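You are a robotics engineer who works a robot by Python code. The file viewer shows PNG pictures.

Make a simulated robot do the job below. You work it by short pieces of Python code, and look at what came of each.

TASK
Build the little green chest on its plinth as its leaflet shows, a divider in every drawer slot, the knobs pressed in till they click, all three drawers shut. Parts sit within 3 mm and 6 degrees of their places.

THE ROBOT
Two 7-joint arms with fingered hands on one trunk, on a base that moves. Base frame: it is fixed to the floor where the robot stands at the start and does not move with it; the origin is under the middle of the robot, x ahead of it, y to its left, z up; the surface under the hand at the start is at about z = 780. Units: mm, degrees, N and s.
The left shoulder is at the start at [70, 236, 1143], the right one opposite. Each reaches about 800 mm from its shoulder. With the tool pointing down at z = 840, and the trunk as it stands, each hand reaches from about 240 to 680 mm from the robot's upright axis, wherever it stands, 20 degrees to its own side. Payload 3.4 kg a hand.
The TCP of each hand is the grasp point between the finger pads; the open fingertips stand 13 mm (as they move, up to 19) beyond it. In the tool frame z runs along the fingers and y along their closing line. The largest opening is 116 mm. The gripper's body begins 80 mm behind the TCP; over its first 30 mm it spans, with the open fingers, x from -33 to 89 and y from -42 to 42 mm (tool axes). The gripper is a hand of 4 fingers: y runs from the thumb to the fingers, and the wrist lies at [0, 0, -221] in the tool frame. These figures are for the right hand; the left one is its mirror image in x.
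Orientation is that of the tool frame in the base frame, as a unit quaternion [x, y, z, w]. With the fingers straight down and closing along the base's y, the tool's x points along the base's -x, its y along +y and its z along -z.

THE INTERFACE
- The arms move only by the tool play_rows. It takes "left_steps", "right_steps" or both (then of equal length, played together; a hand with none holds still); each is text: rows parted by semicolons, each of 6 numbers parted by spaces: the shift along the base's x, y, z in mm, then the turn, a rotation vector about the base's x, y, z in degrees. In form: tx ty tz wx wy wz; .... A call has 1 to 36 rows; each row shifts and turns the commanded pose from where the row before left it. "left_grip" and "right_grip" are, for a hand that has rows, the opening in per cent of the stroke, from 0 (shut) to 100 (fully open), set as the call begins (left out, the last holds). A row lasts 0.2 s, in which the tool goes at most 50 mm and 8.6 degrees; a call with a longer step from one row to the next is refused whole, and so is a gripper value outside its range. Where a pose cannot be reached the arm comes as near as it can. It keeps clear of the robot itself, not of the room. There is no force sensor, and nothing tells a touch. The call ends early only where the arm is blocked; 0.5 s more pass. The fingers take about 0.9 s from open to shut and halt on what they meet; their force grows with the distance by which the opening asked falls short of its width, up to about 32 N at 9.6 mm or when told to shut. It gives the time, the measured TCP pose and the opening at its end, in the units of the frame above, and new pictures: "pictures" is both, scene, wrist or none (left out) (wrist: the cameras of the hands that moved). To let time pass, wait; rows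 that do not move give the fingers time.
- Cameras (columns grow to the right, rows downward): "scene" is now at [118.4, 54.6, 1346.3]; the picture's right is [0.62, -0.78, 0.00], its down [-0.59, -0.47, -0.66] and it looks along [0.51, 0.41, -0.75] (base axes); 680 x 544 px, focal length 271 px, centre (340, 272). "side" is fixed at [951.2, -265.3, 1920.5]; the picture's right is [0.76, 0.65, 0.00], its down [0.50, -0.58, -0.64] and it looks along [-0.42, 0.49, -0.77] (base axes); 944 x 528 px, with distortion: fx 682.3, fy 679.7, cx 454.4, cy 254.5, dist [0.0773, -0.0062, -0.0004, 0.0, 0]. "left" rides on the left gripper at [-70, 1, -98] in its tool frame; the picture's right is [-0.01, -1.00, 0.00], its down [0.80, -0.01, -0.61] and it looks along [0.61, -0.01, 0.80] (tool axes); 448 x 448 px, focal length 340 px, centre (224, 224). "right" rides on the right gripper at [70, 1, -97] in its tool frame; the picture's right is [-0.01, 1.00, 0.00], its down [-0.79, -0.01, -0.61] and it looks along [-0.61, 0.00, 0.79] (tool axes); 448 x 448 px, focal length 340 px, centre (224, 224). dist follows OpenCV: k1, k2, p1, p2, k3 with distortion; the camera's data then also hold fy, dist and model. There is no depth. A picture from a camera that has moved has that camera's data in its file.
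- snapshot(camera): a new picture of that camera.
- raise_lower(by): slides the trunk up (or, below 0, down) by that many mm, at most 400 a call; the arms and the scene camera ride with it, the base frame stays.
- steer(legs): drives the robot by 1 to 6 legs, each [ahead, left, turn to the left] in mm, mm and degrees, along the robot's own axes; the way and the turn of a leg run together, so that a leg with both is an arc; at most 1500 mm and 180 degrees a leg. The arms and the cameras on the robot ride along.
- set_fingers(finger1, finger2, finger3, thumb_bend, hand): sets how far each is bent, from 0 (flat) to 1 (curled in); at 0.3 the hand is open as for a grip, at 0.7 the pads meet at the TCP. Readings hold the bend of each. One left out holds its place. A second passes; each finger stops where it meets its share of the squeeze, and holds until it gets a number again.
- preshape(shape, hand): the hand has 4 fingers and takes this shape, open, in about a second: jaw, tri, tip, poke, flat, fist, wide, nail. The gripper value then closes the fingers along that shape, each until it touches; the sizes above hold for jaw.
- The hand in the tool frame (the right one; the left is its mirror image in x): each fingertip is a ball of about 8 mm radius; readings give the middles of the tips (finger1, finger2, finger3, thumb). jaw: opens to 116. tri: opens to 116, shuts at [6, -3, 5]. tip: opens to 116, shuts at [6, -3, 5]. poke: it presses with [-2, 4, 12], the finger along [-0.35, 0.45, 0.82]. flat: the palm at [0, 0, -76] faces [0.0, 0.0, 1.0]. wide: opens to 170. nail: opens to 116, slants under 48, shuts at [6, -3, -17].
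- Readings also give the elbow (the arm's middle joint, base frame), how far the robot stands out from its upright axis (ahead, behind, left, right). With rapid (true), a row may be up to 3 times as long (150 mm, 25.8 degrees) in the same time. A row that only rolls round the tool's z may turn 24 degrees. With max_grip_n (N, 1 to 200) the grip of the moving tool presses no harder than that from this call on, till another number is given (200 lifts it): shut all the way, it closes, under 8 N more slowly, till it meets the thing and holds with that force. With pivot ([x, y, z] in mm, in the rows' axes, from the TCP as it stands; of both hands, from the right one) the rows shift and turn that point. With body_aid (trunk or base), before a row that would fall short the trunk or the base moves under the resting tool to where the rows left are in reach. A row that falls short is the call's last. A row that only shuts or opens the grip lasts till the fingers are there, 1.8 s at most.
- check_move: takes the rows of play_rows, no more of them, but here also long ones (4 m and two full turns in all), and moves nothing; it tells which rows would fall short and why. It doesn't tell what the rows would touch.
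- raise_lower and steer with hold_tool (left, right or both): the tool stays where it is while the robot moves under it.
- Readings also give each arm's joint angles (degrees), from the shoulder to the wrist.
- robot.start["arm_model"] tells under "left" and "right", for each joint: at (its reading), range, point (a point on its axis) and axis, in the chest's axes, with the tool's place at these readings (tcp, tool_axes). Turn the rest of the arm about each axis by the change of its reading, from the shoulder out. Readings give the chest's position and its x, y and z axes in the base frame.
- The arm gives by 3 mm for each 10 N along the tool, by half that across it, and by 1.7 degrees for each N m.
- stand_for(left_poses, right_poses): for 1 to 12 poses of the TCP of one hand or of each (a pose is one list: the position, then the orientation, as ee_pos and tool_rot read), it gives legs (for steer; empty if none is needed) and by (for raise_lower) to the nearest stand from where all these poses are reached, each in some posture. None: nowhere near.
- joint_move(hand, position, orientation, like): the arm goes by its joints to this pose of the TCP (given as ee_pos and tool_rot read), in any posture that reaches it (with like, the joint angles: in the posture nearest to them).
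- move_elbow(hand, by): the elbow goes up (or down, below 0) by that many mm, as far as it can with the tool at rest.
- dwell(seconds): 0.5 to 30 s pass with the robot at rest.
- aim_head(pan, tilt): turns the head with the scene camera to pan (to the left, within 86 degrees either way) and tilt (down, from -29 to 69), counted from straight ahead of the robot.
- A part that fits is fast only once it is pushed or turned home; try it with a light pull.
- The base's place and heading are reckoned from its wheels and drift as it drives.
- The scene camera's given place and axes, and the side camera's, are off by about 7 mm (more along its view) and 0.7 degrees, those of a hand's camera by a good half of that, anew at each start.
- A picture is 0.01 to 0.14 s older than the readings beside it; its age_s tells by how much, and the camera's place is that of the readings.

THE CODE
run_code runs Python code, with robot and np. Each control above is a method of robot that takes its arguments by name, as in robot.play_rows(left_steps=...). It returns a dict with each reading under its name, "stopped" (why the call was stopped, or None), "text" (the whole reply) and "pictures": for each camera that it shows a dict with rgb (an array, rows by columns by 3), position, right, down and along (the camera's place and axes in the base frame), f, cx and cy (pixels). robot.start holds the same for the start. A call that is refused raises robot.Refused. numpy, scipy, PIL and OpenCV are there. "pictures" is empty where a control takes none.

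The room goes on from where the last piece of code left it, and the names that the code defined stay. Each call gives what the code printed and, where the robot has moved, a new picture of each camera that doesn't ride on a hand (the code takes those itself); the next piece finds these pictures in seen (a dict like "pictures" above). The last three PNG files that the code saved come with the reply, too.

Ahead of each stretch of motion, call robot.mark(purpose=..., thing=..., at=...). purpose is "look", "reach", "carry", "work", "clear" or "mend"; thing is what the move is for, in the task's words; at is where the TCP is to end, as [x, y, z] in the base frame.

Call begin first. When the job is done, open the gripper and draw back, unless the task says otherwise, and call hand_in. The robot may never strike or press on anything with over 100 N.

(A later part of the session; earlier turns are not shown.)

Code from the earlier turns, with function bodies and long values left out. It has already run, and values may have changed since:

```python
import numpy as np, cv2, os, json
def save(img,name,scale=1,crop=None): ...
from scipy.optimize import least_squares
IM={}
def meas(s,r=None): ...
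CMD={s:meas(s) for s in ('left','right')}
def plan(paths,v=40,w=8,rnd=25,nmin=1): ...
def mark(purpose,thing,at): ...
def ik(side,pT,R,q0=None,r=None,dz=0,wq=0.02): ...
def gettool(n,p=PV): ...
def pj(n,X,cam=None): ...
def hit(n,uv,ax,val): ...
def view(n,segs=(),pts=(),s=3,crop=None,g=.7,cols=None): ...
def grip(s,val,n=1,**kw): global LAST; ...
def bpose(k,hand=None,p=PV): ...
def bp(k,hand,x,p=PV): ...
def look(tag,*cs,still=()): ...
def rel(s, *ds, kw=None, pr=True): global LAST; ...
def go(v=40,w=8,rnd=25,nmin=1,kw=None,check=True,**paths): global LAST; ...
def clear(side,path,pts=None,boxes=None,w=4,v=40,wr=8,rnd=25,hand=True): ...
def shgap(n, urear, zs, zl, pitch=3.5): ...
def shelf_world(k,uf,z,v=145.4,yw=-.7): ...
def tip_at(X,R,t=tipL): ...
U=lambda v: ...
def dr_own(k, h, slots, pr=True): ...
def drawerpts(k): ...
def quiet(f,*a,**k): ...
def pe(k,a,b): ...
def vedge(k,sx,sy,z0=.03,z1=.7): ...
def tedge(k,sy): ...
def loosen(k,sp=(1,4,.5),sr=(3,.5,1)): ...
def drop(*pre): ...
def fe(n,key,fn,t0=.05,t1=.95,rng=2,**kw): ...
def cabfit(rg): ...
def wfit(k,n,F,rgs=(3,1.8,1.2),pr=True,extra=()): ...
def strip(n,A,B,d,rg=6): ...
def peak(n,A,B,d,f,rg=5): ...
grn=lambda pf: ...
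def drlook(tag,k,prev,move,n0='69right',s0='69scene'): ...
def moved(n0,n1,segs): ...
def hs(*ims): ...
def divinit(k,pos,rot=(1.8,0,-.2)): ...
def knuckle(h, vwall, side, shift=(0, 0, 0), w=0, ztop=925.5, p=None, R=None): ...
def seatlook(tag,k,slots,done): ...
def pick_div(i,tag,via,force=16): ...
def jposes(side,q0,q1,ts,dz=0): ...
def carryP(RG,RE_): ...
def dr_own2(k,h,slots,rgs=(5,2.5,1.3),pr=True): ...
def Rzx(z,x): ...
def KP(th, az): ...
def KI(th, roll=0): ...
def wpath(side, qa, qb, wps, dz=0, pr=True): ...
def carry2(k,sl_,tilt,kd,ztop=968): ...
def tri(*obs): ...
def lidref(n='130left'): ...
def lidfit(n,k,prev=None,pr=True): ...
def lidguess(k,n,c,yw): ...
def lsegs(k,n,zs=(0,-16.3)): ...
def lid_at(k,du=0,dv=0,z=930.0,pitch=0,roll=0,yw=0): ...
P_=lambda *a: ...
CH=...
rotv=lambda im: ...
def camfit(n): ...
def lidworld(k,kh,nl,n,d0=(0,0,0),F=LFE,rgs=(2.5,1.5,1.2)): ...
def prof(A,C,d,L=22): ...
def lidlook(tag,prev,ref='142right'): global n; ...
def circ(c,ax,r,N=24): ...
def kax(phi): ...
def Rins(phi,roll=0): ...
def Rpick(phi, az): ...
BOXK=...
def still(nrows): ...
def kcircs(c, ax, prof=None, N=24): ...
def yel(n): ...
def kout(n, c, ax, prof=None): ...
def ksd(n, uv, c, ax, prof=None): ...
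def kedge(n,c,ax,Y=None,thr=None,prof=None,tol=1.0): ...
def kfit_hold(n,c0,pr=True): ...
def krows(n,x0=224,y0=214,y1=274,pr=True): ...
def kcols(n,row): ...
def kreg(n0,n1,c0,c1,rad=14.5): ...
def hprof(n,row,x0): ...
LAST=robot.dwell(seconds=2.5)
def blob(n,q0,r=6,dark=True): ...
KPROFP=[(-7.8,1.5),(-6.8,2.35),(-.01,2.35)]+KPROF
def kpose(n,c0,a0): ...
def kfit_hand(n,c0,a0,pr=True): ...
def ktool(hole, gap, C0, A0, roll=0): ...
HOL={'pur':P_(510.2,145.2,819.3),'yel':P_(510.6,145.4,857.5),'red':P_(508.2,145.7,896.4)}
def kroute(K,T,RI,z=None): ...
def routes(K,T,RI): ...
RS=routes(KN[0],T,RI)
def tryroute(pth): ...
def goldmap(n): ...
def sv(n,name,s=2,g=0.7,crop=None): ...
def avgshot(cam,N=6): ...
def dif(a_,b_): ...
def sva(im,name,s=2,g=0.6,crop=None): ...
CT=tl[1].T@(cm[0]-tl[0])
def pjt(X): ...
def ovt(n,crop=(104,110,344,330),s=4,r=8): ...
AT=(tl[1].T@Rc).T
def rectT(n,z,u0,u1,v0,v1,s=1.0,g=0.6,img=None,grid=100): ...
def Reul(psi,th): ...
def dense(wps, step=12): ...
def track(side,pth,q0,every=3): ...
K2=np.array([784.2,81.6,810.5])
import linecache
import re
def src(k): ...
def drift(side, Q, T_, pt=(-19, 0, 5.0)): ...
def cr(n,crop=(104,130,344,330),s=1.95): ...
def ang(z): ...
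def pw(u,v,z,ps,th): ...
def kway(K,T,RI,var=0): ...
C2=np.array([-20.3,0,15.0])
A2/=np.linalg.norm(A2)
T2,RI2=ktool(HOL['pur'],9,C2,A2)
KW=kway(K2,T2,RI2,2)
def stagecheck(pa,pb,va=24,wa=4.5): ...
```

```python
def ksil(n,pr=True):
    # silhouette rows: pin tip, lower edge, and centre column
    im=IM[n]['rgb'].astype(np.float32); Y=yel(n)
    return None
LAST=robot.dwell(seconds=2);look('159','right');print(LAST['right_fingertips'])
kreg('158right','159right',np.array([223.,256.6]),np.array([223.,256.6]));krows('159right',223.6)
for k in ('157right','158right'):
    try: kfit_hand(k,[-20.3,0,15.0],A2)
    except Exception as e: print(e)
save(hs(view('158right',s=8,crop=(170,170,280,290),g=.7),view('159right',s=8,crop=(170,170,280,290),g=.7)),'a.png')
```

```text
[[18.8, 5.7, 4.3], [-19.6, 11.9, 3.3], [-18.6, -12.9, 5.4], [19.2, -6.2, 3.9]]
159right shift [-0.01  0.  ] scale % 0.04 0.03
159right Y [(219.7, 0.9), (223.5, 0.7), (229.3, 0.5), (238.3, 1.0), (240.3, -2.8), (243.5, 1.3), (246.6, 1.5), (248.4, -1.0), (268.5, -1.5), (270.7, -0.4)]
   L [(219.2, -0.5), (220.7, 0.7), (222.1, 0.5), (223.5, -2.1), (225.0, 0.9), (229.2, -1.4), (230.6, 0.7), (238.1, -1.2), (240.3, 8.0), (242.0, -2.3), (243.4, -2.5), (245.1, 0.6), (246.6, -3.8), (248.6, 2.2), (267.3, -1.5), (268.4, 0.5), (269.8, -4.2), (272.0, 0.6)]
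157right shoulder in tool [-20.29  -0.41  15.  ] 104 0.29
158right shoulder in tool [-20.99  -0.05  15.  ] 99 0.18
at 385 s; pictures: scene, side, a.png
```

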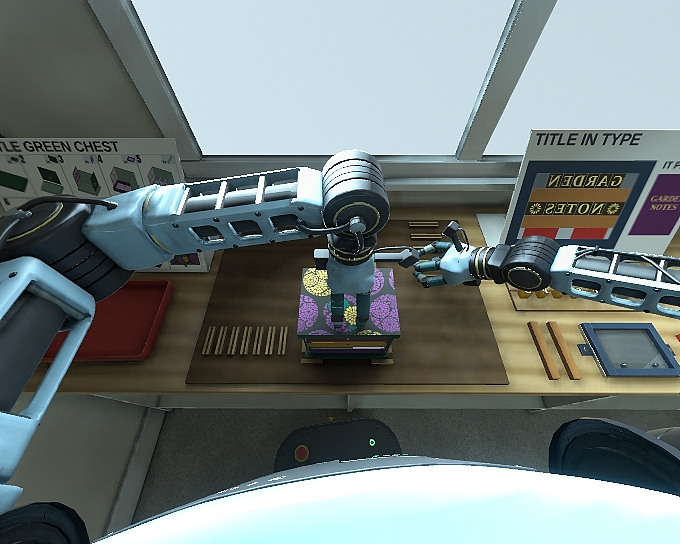

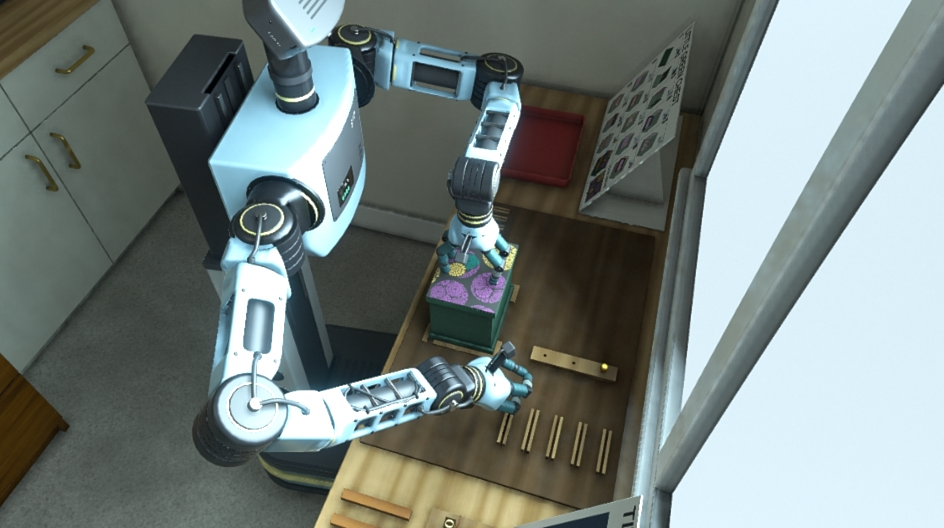

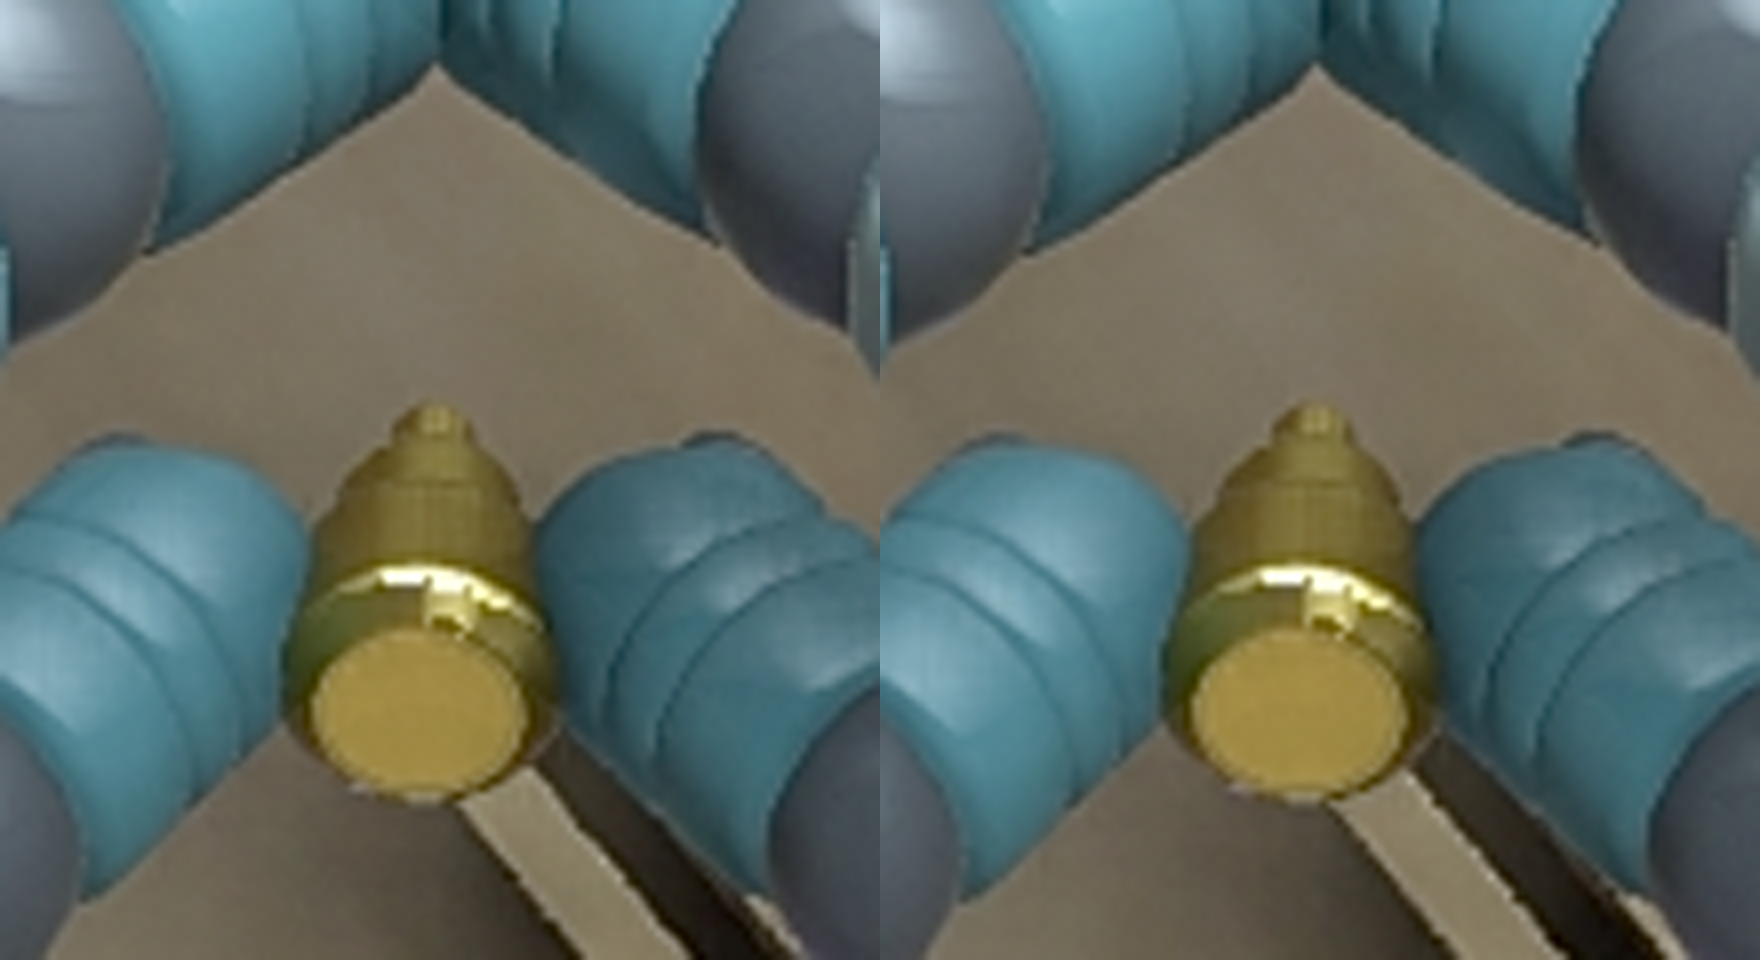

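```python
def jtrack(start,pth,q0,v,w,q1=None):
    keep=CMD['right']; CMD['right']=start
    try: out,nr,smp=plan({'right':pth},v,w)
    finally: CMD['right']=keep
    q=np.array(q0,float);Q=[]
    for i,(p_,R_) in enumerate(zip(*smp['right'])):
        q,e,el=ik('right',p_,R_,q0=q,wq=.05);Q.append(q)
    return np.array(Q),nr
qa_=np.array(IM['157right']['rd']['right_joint angles']);qb_=np.array(IM['158right']['rd']['right_joint angles'])
print('lin',drift('right',np.linspace(qa_,qb_,20),2.6).round())
Q,nr=jtrack(meas('right',IM['157right']['rd']),KW[:3],qa_,24,4.5);print(Q[-1].round(),drift('right',Q,nr*.2).round())
Q,nr=jtrack(CMD['right'],KW[3:],qb_,24,4.5);print(nr);print(Q.round())
for i0,i1 in ((0,6),(6,12),(12,18),(18,nr)): print(i0,i1,drift('right',Q[i0:i1+1],(i1-i0)*.2).round())
Q,nr=jtrack(meas('right',IM['152right']['rd']),RS['back'],IM['152right']['rd']['right_joint angles'],40,8);print(nr,Q[-1].round(),drift('right',Q,nr*.2).round())
```

```text
lin [-132.  112.   76.]
[  87.   82. -120.  122.   68.  -15.   93.] [-121.  136.   74.]
23
[[  88.   82. -121.  122.   68.  -15.   94.]
 [  87.   84. -121.  123.   66.  -13.   94.]
 [  85.   87. -122.  126.   62.   -9.   95.]
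 [  84.   91. -126.  128.   54.   -4.   98.]
 [  89.   96. -135.  130.   54.    2.   92.]
 [  88.   99. -139.  131.   53.    8.   88.]
 [  87.  100. -144.  132.   55.   15.   81.]
 [  81.   99. -144.  132.   59.   23.   73.]
 [  74.   96. -144.  132.   62.   32.   67.]
 [  67.   92. -144.  131.   64.   42.   61.]
 [  61.   85. -144.  131.   71.   52.   52.]
 [  55.   78. -143.  131.   78.   61.   43.]
 [  49.   71. -141.  130.   83.   70.   37.]
 [  43.   64. -137.  129.   87.   78.   31.]
 [  37.   58. -134.  127.   89.   85.   27.]
 [  33.   52. -131.  125.   91.   91.   24.]
 [  29.   46. -128.  122.   93.   96.   20.]
 [  25.   41. -124.  119.   94.  100.   17.]
 [  22.   36. -121.  116.   95.  104.   15.]
 [  20.   31. -119.  113.   95.  108.   13.]
 [  18.   27. -116.  109.   96.  111.   11.]
 [  14.   23. -112.  105.   95.  112.   10.]
 [  12.   19. -108.  102.   95.  112.    9.]
 [  11.   18. -106.  100.   94.  112.    8.]]
0 6 [-97.  29.  16.]
6 12 [ 70. -95.  95.]
12 18 [ 2.  2. 58.]
18 23 [  1. -26.  18.]
25 [ -8.  20. -87. 101.  80.  96.   9.] [-240.  -13.  531.]
at 385 s; pictures: none, as the robot has not moved
```

```python
assert stagecheck(KW[3:5],KW[5:],18,3.2)
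go(right=KW[3:5],v=18,w=3.2)
look('160','right');print(LAST['right_fingertips'])
krows('160right',223.6);kfit_hand('160right',[-20.9,0,15.0],A2)
save(hs(view('159right',s=8,crop=(170,170,280,290),g=.7),view('160right',s=8,crop=(170,170,280,290),g=.7)),'a.png')
```

```text
13 9 every row is in reach
right [501.8   2.8 842.8] err [-0.6  1.6 -0.4] rot [-0.2  0.  -0.2] w 3.5 q [  51   90 -131  130   63   46   60] 
[[18.8, 5.7, 4.3], [-19.6, 11.9, 3.3], [-18.6, -12.9, 5.4], [19.2, -6.2, 3.9]]
160right Y [(220.0, 0.7), (225.5, -0.7), (229.3, 1.9), (230.7, -2.0), (240.3, -1.0), (242.2, 3.0), (243.9, -1.5), (249.5, 0.4), (268.2, -0.7), (270.6, -1.9)]
   L [(219.4, -0.5), (221.4, 3.2), (225.5, 3.3), (228.0, 0.6), (229.3, -4.3), (230.7, 5.5), (232.1, -0.8), (234.4, -0.5), (237.4, 0.6), (240.2, 1.9), (242.2, -8.7), (244.1, 1.3), (249.5, -0.6), (267.9, 0.7), (269.3, -2.5), (270.6, 4.1), (272.0, -0.6)]
160right shoulder in tool [-21.58  -0.1   15.  ] 101 0.28
at 389 s; pictures: scene, side, a.png
```

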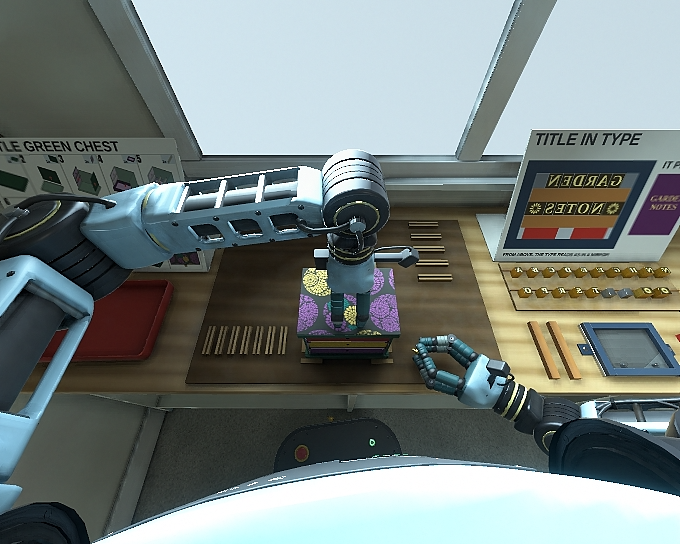

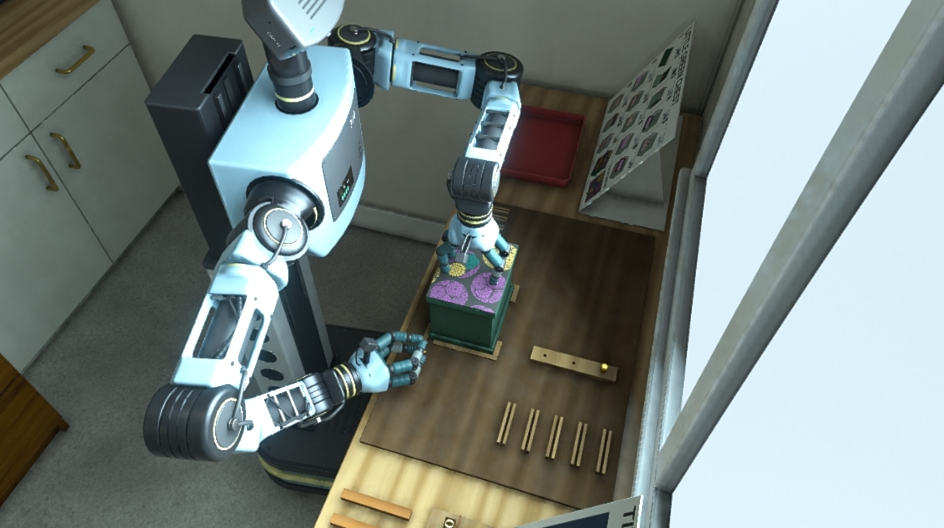

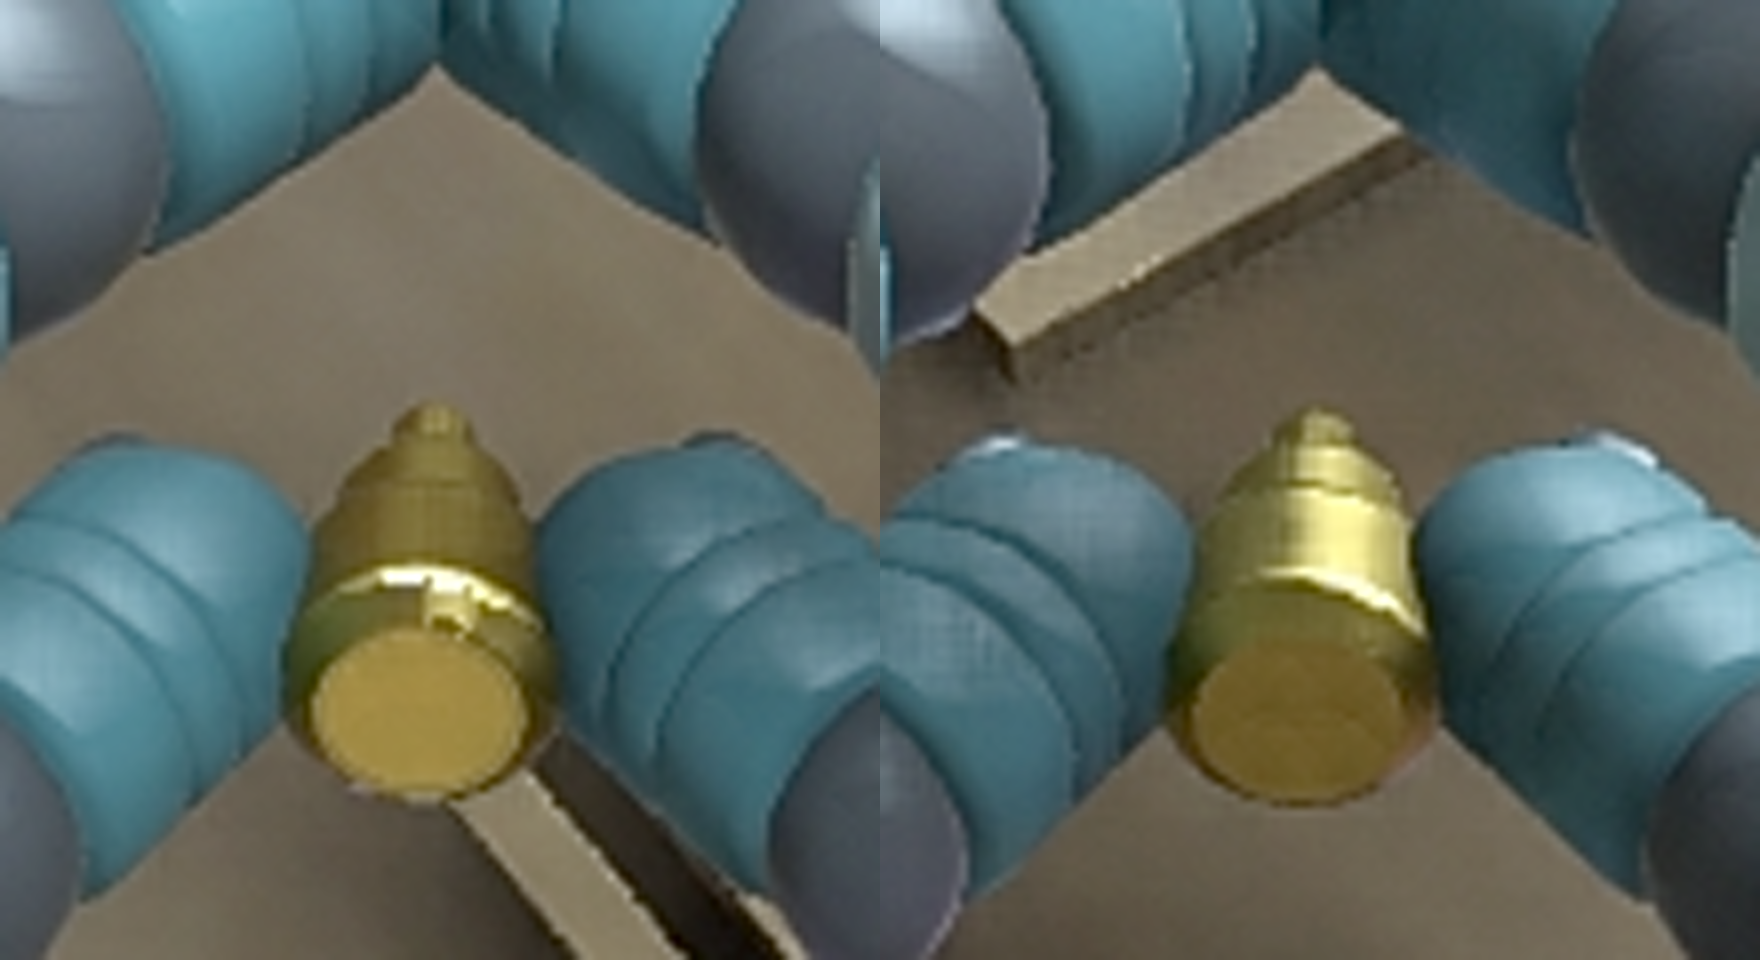

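```python
qa_=np.array(IM['159right']['rd']['right_joint angles']);qb_=np.array(IM['160right']['rd']['right_joint angles'])
print('lin',drift('right',np.linspace(qa_,qb_,20),2.3).round())
Q,nr=jtrack(meas('right',IM['159right']['rd']),KW[3:5],qa_,18,3.2);print(Q.round(),drift('right',Q,nr*.2).round())
def lab(n):
    im=IM[n]['rgb'].astype(np.float32); return im
from scipy.ndimage import map_coordinates as mc, gaussian_filter1d
def edge1(n,p0,p1,ch='Y'):
    im=IM[n]['rgb'].astype(np.float32)
    A={'Y':yel(n),'L':np.log(im.sum(2)+20),'RB':(im[...,0]-im[...,2])/(im.sum(2)+30)}[ch]
    p0=np.array(p0,float);p1=np.array(p1,float);L=np.linalg.norm(p1-p0);t=np.arange(0,L,.05);d=(p1-p0)/L;nn_=np.array([-d[1],d[0]])
    v=np.mean([mc(A,[(p0[1]+t*d[1]+k*nn_[1]),(p0[0]+t*d[0]+k*nn_[0])],order=3) for k in(-.7,0,.7)],0)
    g=np.abs(gaussian_filter1d(v,10,order=1));i=g[10:-10].argmax()+10;return p0+t[i]*d
for k in ('156right','157right','158right','159right','160right'):
    e=[edge1(k,(200,r_),(211,r_),'RB')[0] for r_ in (250,253,256)]+[edge1(k,(233,r_),(245,r_),'RB')[0] for r_ in (250,253,256)]
    f_=[edge1(k,(203,r_),(213,r_),'RB')[0] for r_ in (236,238,241)]+[edge1(k,(232,r_),(242,r_),'RB')[0] for r_ in (236,238,241)]
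    print(k,'rim',np.round(e,2),'w',np.round(np.array(e[3:])-e[:3],2),'| pinch',np.round(f_,2),np.round(np.array(f_[3:])-f_[:3],2),'| tip',edge1(k,(223.8,216),(223.8,222.5))[1].round(2),'bot',edge1(k,(222,266.5),(222,274))[1].round(2))
save(hs(*[view(k,s=11,crop=(196,212,250,276),g=.7) for k in ('157right','159right','160right')]),'a.png')
```

```text
lin [-62. -49.  86.]
[[  88.   82. -121.  122.   68.  -16.   93.]
 [  88.   83. -121.  123.   67.  -14.   93.]
 [  86.   86. -122.  125.   64.  -11.   94.]
 [  84.   89. -123.  127.   59.   -7.   95.]
 [  85.   92. -128.  128.   54.   -2.   97.]
 [  89.   95. -135.  130.   54.    2.   92.]
 [  88.   98. -138.  131.   53.    7.   89.]
 [  88.  100. -142.  131.   54.   12.   85.]
 [  86.  100. -144.  132.   57.   17.   79.]
 [  80.   99. -144.  132.   60.   24.   73.]
 [  75.   97. -144.  132.   61.   31.   68.]
 [  70.   94. -144.  131.   62.   38.   64.]
 [  66.   92. -144.  130.   63.   43.   62.]
 [  64.   90. -144.  130.   63.   46.   60.]] [-82. -21.  50.]
156right rim [204.8  204.55 204.55 238.6  239.3  238.7 ] w [33.8  34.75 34.15] | pinch [207.2  207.55 207.55 237.6  237.45 237.35] [30.4 29.9 29.8] | tip 221.95 bot 269.7
157right rim [204.9  204.65 204.65 238.55 239.3  238.5 ] w [33.65 34.65 33.85] | pinch [206.95 207.4  207.6  237.4  236.9  236.1 ] [30.45 29.5  28.5 ] | tip 219.5 bot 269.65
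158right rim [205.65 205.6  205.5  238.75 239.35 239.45] w [33.1  33.75 33.95] | pinch [208.7  208.8  208.55 236.3  236.2  236.4 ] [27.6  27.4  27.85] | tip 219.6 bot 268.6
159right rim [205.7  205.6  205.55 238.7  239.35 239.35] w [33.   33.75 33.8 ] | pinch [208.65 208.7  208.55 236.4  236.4  236.45] [27.75 27.7  27.9 ] | tip 219.6 bot 268.6
160right rim [206.3  205.75 205.4  238.75 239.4  239.55] w [32.45 33.65 34.15] | pinch [209.05 209.1  209.05 236.85 236.7  237.2 ] [27.8  27.6  28.15] | tip 219.85 bot 270.6
at 389 s; pictures: a.png
```

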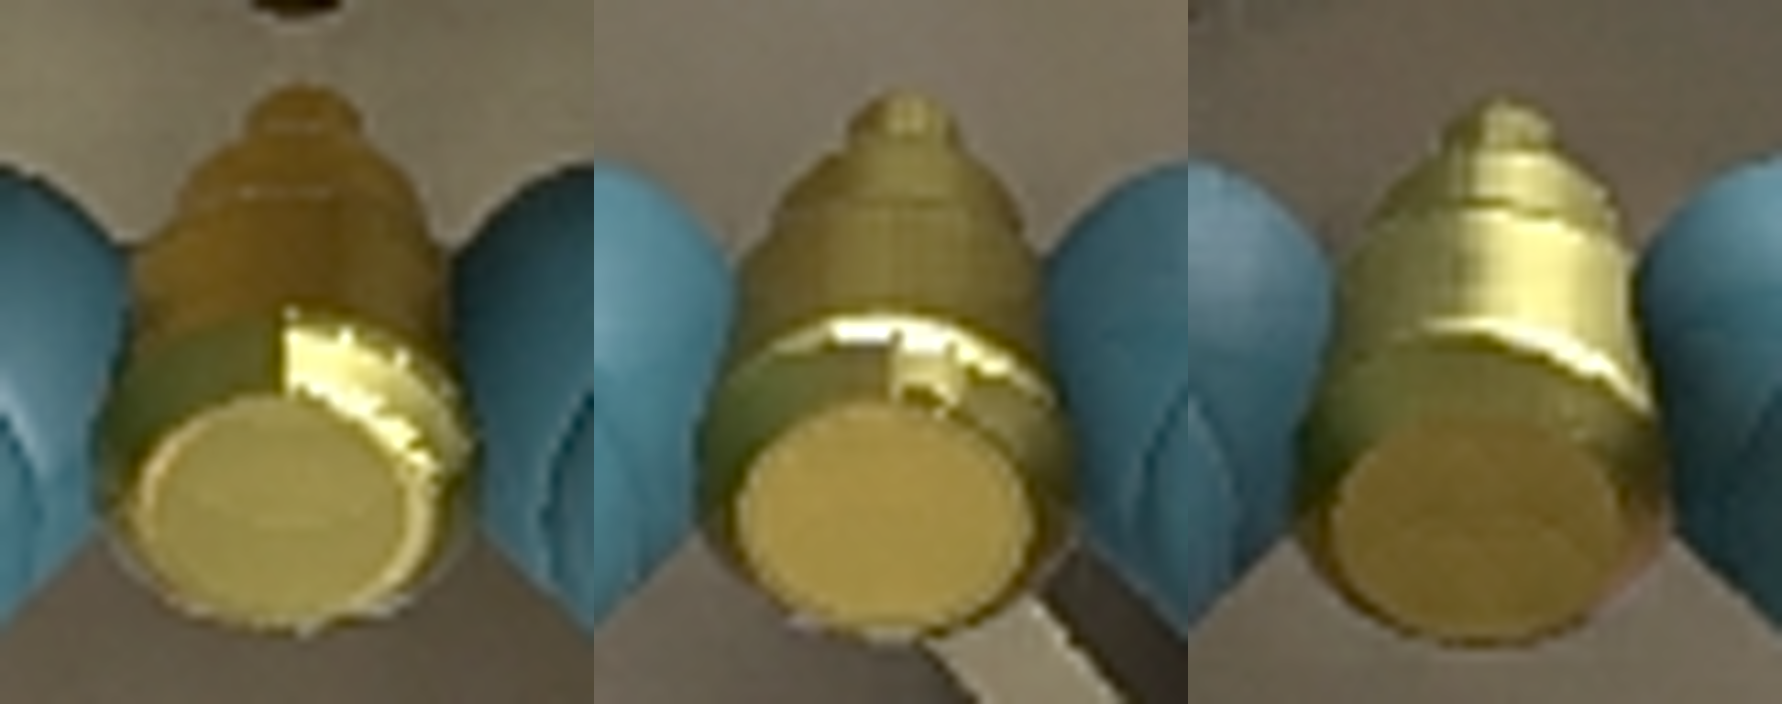

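```python
C2=kfit_hand('160right',[-21.9,0,15.7],A2)
T2,RI2=ktool(HOL['pur'],8,C2,A2);print(T2)
KW=kway(K2,T2,RI2,2)
assert stagecheck(KW[5:],[],16,3)
clear('right',KW[5:],pts=np.array([C2+A2*7.8]),w=8,boxes=dict(BOXK,cab=(507,634,67,223,780,915),lid=(502,634,59,230,913,931),pl=(497,640,60,230,780,805)))
go(right=KW[5:],v=16,w=3)
look('161','right','scene');print(LAST['right_fingertips'])
krows('161right',223.8,y0=190)
save(view('161right',sum([circ(X,[1,0,0],2.8) for X in HOL.values()],[])+lsegs('LW145',None),s=3),'a.png')
save(hs(view('161right',s=9,crop=(180,180,270,280),g=.6),view('161right',sum([circ(X,[1,0,0],2.8) for X in HOL.values()],[])+kcircs(*kpose('161right',C2,A2),prof=KPROFP),s=9,crop=(180,180,270,280),g=.6)),'b.png')
```

```text
160right shoulder in tool [-22.2   -0.04  15.7 ] 106 0.3
[476.88 145.59 840.09]
21 0 every row is in reach
9 rows {'cab': [(5, 9.0), (16, 3.7)], 'mat': [(28, 0.0), (21, 9.0)], 'stopR': [(23, 2.8), (20, 3.7)], 'stopL': [(49, 9.0), (28, 9.0)], 'pl': [(13, 3.0), (14, 9.0)]}
right [477.2 145.5 840.8] err [ 0.4 -0.1  0.7] rot [-0.1  0.5  0.3] w 3.0 q [ -2  21 -93 102  84 101   8] 
[[18.8, 5.7, 4.3], [-18.8, 10.7, 3.9], [-19.6, -12.8, 3.8], [19.2, -6.2, 3.9]]
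161right Y [(209.4, 0.4), (222.9, 1.8), (226.4, -1.5), (228.0, 1.4), (234.0, 1.0), (235.5, -1.8), (242.7, 0.5), (251.5, 1.4), (253.1, -0.5), (270.3, -0.9), (272.6, -2.5)]
   L [(201.1, -0.7), (204.9, 0.6), (209.4, 2.7), (210.9, -0.7), (212.3, -0.5), (215.5, -9.1), (217.1, 1.1), (219.6, 5.7), (221.4, -0.8), (222.8, 2.7), (224.9, -1.6), (226.4, 6.3), (227.9, -2.2), (231.5, 1.4), (234.0, -1.0), (235.5, 4.8), (237.0, -0.7), (241.1, 0.7), (242.8, -1.5), (244.8, 0.7), (251.5, -3.6), (253.1, 0.7), (260.7, -0.4), (262.5, 0.6), (270.1, 1.0), (272.3, -11.6)]
at 393 s; pictures: scene, side, a.png, b.png
```

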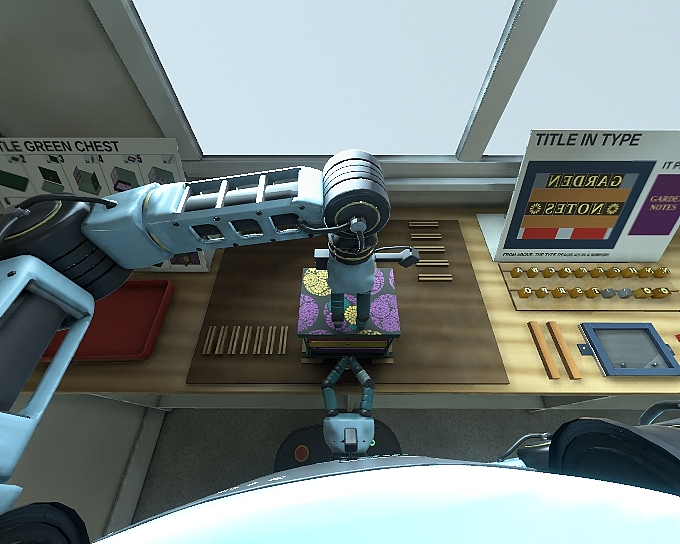

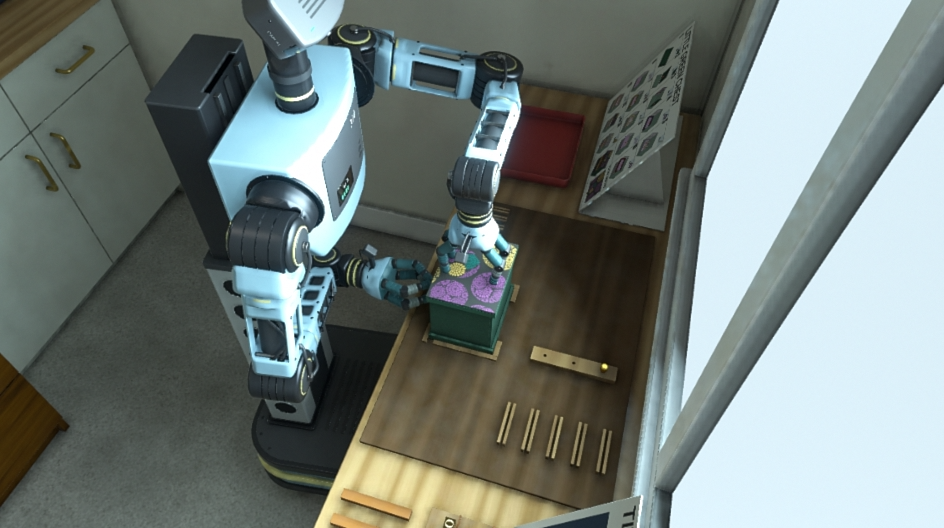

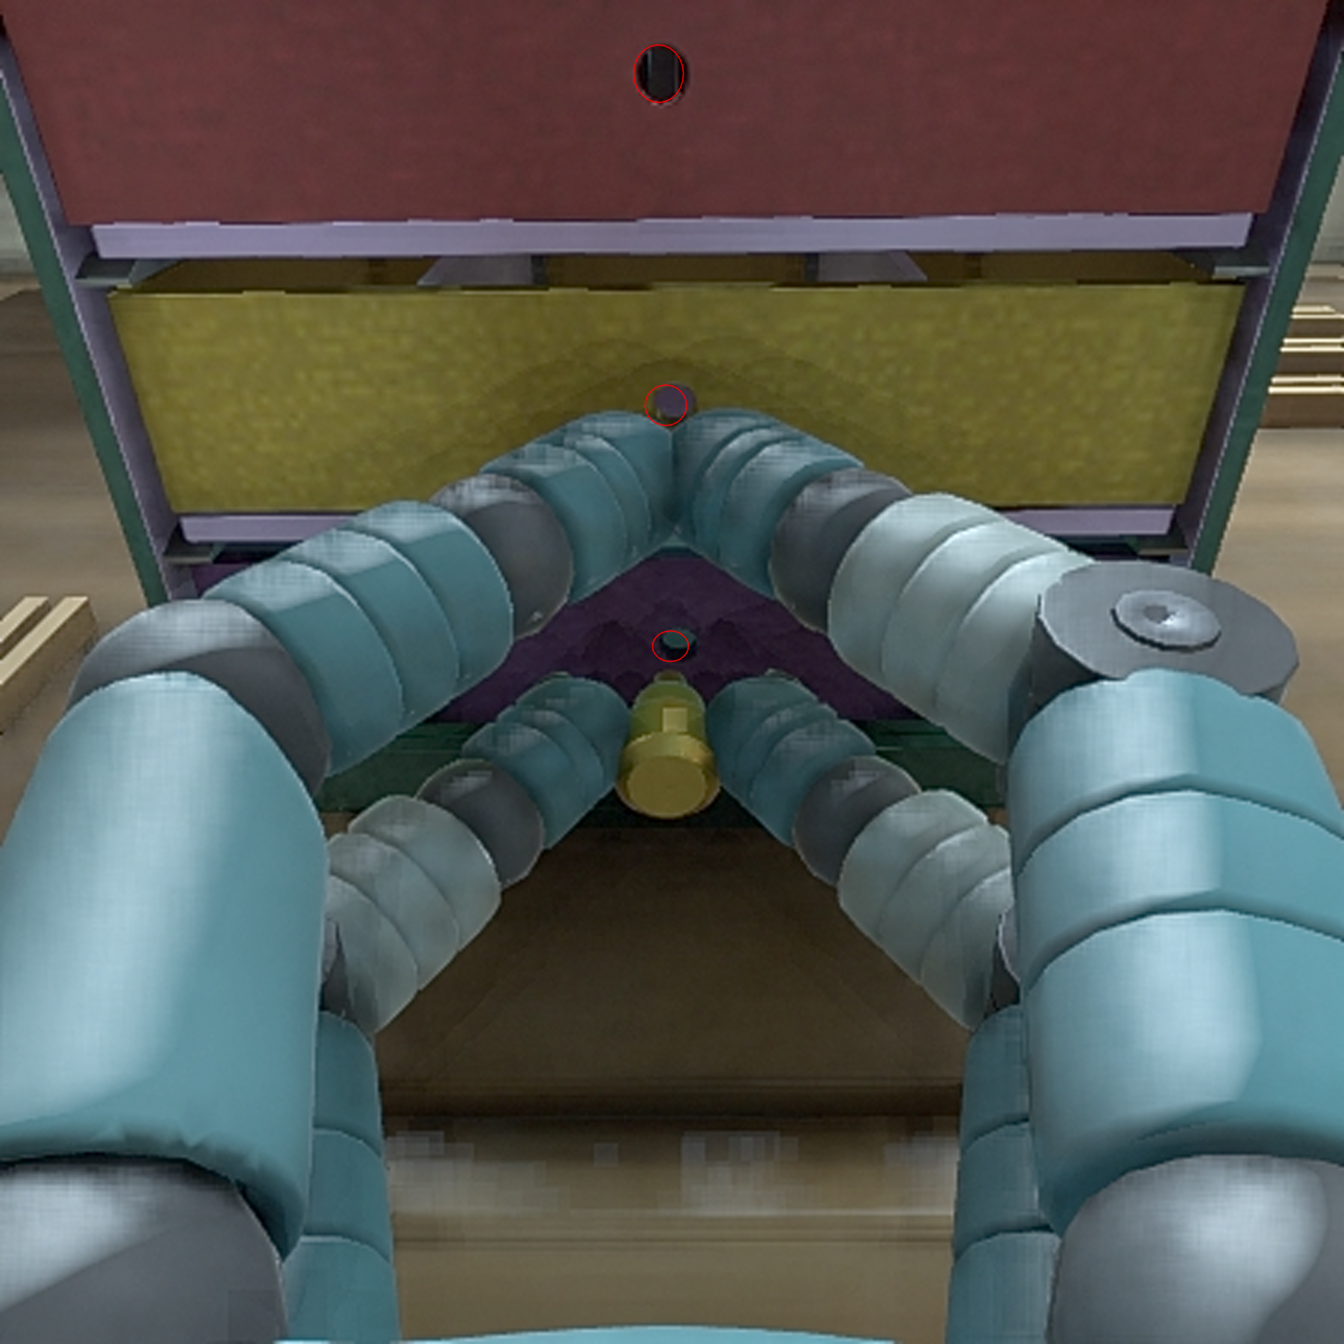

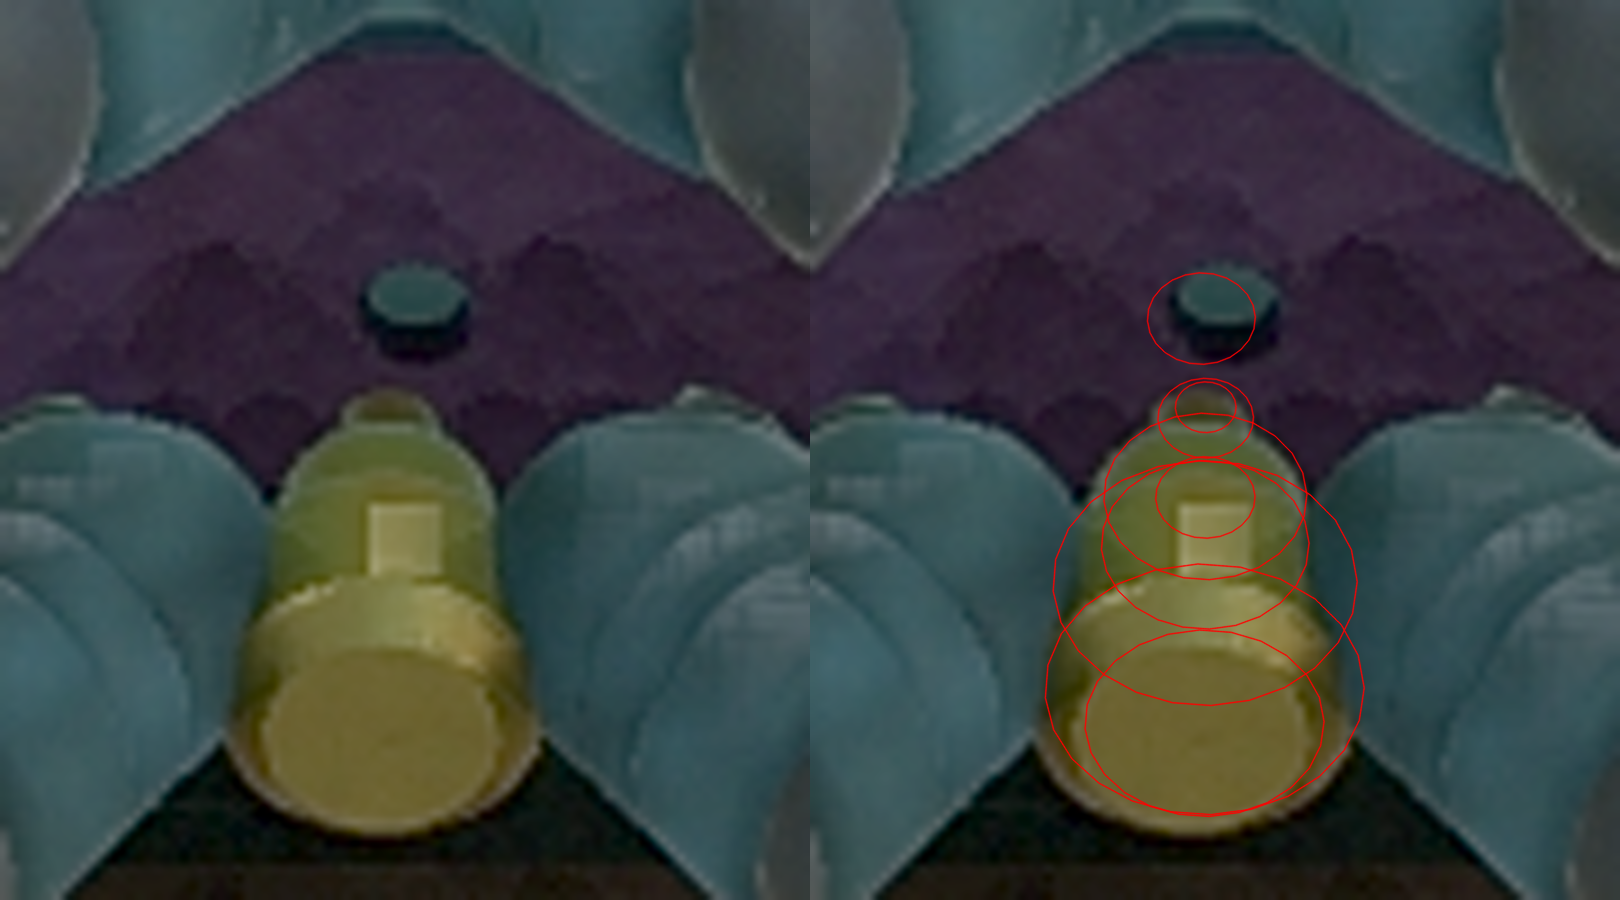

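```python
PROF=np.array(KPROFP)
def rays(X,Y):
    d=np.stack([(X-223.5)/340,(Y-223.5)/340,np.ones_like(X)],-1)@AT; return d/np.linalg.norm(d,axis=-1,keepdims=True)
def kdepth(D,c,ax):
    # nearest hit of rays with the knob (frusta + end caps)
    ax=np.asarray(ax,float)/np.linalg.norm(ax); o=CT-np.asarray(c,float); so=-o@ax; sd=-(D@ax)
    op=o+so*ax; Dp=D+sd[...,None]*ax; best=np.full(D.shape[:-1],np.inf)
    for (s0,r0),(s1,r1) in zip(PROF[:-1],PROF[1:]):
        k=(r1-r0)/(s1-s0); ro=r0+k*(so-s0); rd=k*sd
        A=(Dp*Dp).sum(-1)-rd**2; B=Dp@op-ro*rd; C=op@op-ro**2; disc=B*B-A*C
        with np.errstate(all='ignore'):
            for sg in(-1,1):
                t=(-B+sg*np.sqrt(disc))/A; s=so+t*sd; ok=(disc>0)&(s>=s0)&(s<=s1)&(t>0); best=np.where(ok&(t<best),t,best)
    for s1,r1 in (PROF[-1],PROF[0]):
        t=(s1-so)/sd; ok=np.linalg.norm(op+t[...,None]*Dp,axis=-1)<r1; best=np.where(ok&(t<best),t,best)
    return best
def sdepth(D,c,r=8):
    o=CT-np.asarray(c,float); B=D@o; disc=B*B-(o@o-r*r)
    with np.errstate(all='ignore'): return np.where(disc>0,-B-np.sqrt(disc),np.inf)
def bounds(c,ax,f2,f3,rows,r=8):
    X,Y=np.meshgrid(np.arange(200,248,.05),np.array(rows,float));D=rays(X,Y);kd=kdepth(D,c,ax);fd=np.minimum(sdepth(D,f2,r),sdepth(D,f3,r));m=np.isfinite(kd)&(kd<fd)
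    return np.array([[X[i][m[i]].min(),X[i][m[i]].max()] if m[i].any() else [np.nan]*2 for i in range(len(rows))])
rows_=[236,238,240,242,244,246,248,250,252,254,257,260]
def obsb(k): return np.array([[edge1(k,(201,r_),(215,r_),'RB')[0],edge1(k,(231,r_),(245,r_),'RB')[0]] for r_ in rows_])
print(pj('161right',gettool('161right')[0]+gettool('161right')[1]@np.array([-19,0,5.])))
for k in ('156right','159right','160right','161right'):
    o_=obsb(k);print(k,'w',np.round(o_[:,1]-o_[:,0],1),'c',np.round(o_.mean(1),1))
for c_,g_ in (((-20.4,-.4,14.8),12.6),((-20.4,-.4,14.8),12.2),((-22,-.4,14.8),12.2),((-22,-.4,14.8),11.7),((-23,-.4,16),12.2),((-23,-.4,16),11.7),((-24,-.4,17.3),11.7)):
    b_=bounds(c_,A2,(-19,g_-.4,4.7),(-19,-g_-.4,4.7),rows_);print(c_,g_,np.round(b_[:,1]-b_[:,0],1))
```

```text
[223.39 245.96]
156right w [30.4 29.9 29.7 30.1 30.7 31.5 33.2 33.8 34.7 34.4 34.1 35. ] c [222.4 222.5 222.5 222.5 222.1 221.9 221.8 221.7 222.  221.7 221.8 221.9]
159right w [27.8 27.7 27.7 28.1 29.1 30.6 32.  33.  33.7 33.8 34.  31.5] c [222.5 222.6 222.5 222.6 222.1 222.2 222.4 222.2 222.4 222.4 222.4 222.9]
160right w [27.8 27.6 27.8 28.7 29.5 31.1 32.  32.4 33.5 33.6 35.1 35.4] c [223.  222.9 223.  223.2 223.1 223.1 222.8 222.5 222.6 222.5 222.8 223. ]
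161right w [24.6 24.9 24.8 25.1 25.8 27.1 29.  30.8 31.4 32.1 32.8 34.1] c [222.1 222.1 222.  222.1 222.4 222.  221.9 222.  222.  222.3 222.2 222.2]
(-20.4, -0.4, 14.8) 12.6 [29.  28.1 28.4 29.2 30.3 31.5 32.7 33.4 33.5 33.6 33.7 32.8]
(-20.4, -0.4, 14.8) 12.2 [27.3 26.9 27.4 28.3 29.5 30.9 32.3 32.3 32.4 32.5 32.7 32.8]
(-22, -0.4, 14.8) 12.2 [24.7 24.9 24.2 24.6 25.6 26.9 28.5 30.1 30.6 31.2 32.3 33.6]
(-22, -0.4, 14.8) 11.7 [24.4 22.7 22.4 23.1 24.2 25.8 27.5 28.5 29.  29.8 30.9 32.2]
(-23, -0.4, 16) 12.2 [24.4 24.9 23.3 23.  23.6 24.8 26.1 26.6 27.3 28.1 29.7 32. ]
(-23, -0.4, 16) 11.7 [24.2 22.4 21.1 21.1 21.9 23.3 24.3 24.8 25.5 26.4 28.  30.1]
(-24, -0.4, 17.3) 11.7 [24.2 22.4 20.8 19.9 20.2 20.9 21.2 21.7 22.6 23.6 25.7 29.1]
at 393 s; pictures: none, as the robot has not moved
```

```python
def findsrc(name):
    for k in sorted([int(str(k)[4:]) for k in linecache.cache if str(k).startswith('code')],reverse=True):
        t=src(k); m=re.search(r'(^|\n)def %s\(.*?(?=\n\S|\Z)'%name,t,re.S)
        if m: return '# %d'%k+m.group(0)
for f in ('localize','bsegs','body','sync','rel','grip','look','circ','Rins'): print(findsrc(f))
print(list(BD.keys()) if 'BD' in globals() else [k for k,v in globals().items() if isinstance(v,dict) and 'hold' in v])
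```

```text
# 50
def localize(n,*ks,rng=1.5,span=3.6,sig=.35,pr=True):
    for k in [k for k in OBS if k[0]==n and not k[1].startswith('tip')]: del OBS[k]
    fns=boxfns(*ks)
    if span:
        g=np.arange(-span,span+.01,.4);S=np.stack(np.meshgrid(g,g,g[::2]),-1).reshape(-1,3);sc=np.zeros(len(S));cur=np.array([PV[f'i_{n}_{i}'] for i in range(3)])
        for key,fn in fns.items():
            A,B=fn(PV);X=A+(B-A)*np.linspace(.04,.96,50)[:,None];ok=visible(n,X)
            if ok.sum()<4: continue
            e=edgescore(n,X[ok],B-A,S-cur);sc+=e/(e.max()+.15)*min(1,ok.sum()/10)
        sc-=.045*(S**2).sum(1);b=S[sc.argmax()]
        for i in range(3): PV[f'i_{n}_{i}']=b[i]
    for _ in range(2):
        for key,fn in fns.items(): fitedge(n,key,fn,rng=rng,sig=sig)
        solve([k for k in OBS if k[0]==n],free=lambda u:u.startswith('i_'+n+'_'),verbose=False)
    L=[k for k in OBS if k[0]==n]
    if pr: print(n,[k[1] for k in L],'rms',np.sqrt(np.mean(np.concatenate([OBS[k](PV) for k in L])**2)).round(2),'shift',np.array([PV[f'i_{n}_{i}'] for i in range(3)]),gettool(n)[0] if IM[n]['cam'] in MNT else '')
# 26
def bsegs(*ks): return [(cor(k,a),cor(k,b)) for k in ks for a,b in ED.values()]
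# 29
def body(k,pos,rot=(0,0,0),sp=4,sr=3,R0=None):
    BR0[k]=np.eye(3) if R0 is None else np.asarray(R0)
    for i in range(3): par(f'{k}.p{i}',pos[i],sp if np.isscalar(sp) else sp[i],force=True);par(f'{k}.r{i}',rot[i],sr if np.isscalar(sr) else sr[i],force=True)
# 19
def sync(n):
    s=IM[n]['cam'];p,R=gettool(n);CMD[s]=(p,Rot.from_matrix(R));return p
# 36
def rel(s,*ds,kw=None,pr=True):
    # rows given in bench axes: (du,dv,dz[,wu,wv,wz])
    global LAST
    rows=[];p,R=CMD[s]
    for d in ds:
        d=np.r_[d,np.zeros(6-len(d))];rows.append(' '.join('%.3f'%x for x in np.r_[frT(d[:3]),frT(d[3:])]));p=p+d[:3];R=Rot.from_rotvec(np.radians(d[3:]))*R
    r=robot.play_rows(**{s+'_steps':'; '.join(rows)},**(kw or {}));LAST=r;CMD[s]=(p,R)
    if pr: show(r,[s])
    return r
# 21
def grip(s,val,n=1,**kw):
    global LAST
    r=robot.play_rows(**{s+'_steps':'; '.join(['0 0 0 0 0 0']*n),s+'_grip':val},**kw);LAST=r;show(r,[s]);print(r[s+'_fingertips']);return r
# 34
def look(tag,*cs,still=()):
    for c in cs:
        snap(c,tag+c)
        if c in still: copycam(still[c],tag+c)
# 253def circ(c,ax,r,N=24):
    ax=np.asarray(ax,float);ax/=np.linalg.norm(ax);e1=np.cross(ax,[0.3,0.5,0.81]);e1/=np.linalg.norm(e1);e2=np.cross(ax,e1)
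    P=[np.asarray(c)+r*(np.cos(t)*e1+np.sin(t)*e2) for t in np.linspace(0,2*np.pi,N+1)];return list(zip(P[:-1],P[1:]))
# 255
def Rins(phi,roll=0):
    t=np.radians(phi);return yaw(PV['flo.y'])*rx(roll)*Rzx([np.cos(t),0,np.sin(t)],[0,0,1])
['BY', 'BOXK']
at 393 s; pictures: none, as the robot has not moved
```

```python
print({k:(np.round(A_,1).tolist(),np.round(B_,1).tolist()) for k,(A_,B_) in CH.items()})
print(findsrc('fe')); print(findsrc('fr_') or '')
for k in ('LP','RP'):
    print(k,[bp(k,None,x).round(2) for x in ([0,0,0],)],bpose(k,None)[1].round(3))
def hole_px(n,q0,a=6.2,b=5.3,pr=True):
    # ellipse fit to the hole's rim by colour difference from the surround
    im=np.log(IM[n]['rgb'].astype(np.float32)+12);q=np.array(q0,float)
    for it in range(3):
        P=[]
        for t in np.linspace(0,2*np.pi,40,endpoint=False):
            d=np.array([np.cos(t)*a,np.sin(t)*b]);r=np.linspace(.6,1.45,60);X=q+r[:,None]*d
            v=np.stack([mc(im[...,k],[X[:,1],X[:,0]],order=1) for k in range(3)],1);g=np.linalg.norm(gaussian_filter1d(v,4,axis=0,order=1),axis=1);g*=np.exp(-((r-1)/.3)**2);P.append(X[g.argmax()])
        P=np.array(P);s=least_squares(lambda x:(np.hypot((P[:,0]-x[0])/x[2],(P[:,1]-x[1])/x[3])-1)*5,[q[0],q[1],a,b],loss='cauchy',f_scale=.2);q=s.x[:2];a,b=s.x[2:]
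    if pr: print(n,'hole px',q.round(2),'axes',round(a,2),round(b,2))
    return q,P
hp={}
for nm,q0,a_,b_ in (('pur',(225.8,214.2),6.1,5.3),('yel',(224,134),7.3,7),('red',(220,24.5),8.5,9.6)):
    hp[nm],P=hole_px('161right',q0,a_,b_)
    print(nm,hit('161right',hp[nm],'u',HOL[nm][0]).round(2),hit('161right',hp[nm],'z',HOL[nm][2]).round(2))
```

```text
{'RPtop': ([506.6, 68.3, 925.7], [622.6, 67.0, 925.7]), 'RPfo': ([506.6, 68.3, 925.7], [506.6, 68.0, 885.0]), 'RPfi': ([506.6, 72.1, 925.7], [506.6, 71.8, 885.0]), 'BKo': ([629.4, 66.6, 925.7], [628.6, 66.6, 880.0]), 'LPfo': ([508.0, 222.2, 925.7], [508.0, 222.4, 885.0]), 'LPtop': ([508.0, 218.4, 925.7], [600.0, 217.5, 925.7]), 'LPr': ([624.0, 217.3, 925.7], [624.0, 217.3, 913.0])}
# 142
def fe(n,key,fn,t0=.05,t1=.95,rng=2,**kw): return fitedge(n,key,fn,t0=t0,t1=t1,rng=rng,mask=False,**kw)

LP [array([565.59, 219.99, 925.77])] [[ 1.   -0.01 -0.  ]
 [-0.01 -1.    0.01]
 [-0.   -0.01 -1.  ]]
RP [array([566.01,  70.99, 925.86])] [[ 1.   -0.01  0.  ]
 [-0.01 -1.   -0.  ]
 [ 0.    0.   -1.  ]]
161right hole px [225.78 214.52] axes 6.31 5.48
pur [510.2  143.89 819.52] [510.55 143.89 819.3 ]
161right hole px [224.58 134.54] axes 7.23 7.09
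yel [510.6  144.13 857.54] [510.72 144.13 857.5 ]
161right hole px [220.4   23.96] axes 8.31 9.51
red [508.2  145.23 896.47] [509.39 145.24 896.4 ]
at 393 s; pictures: none, as the robot has not moved
```

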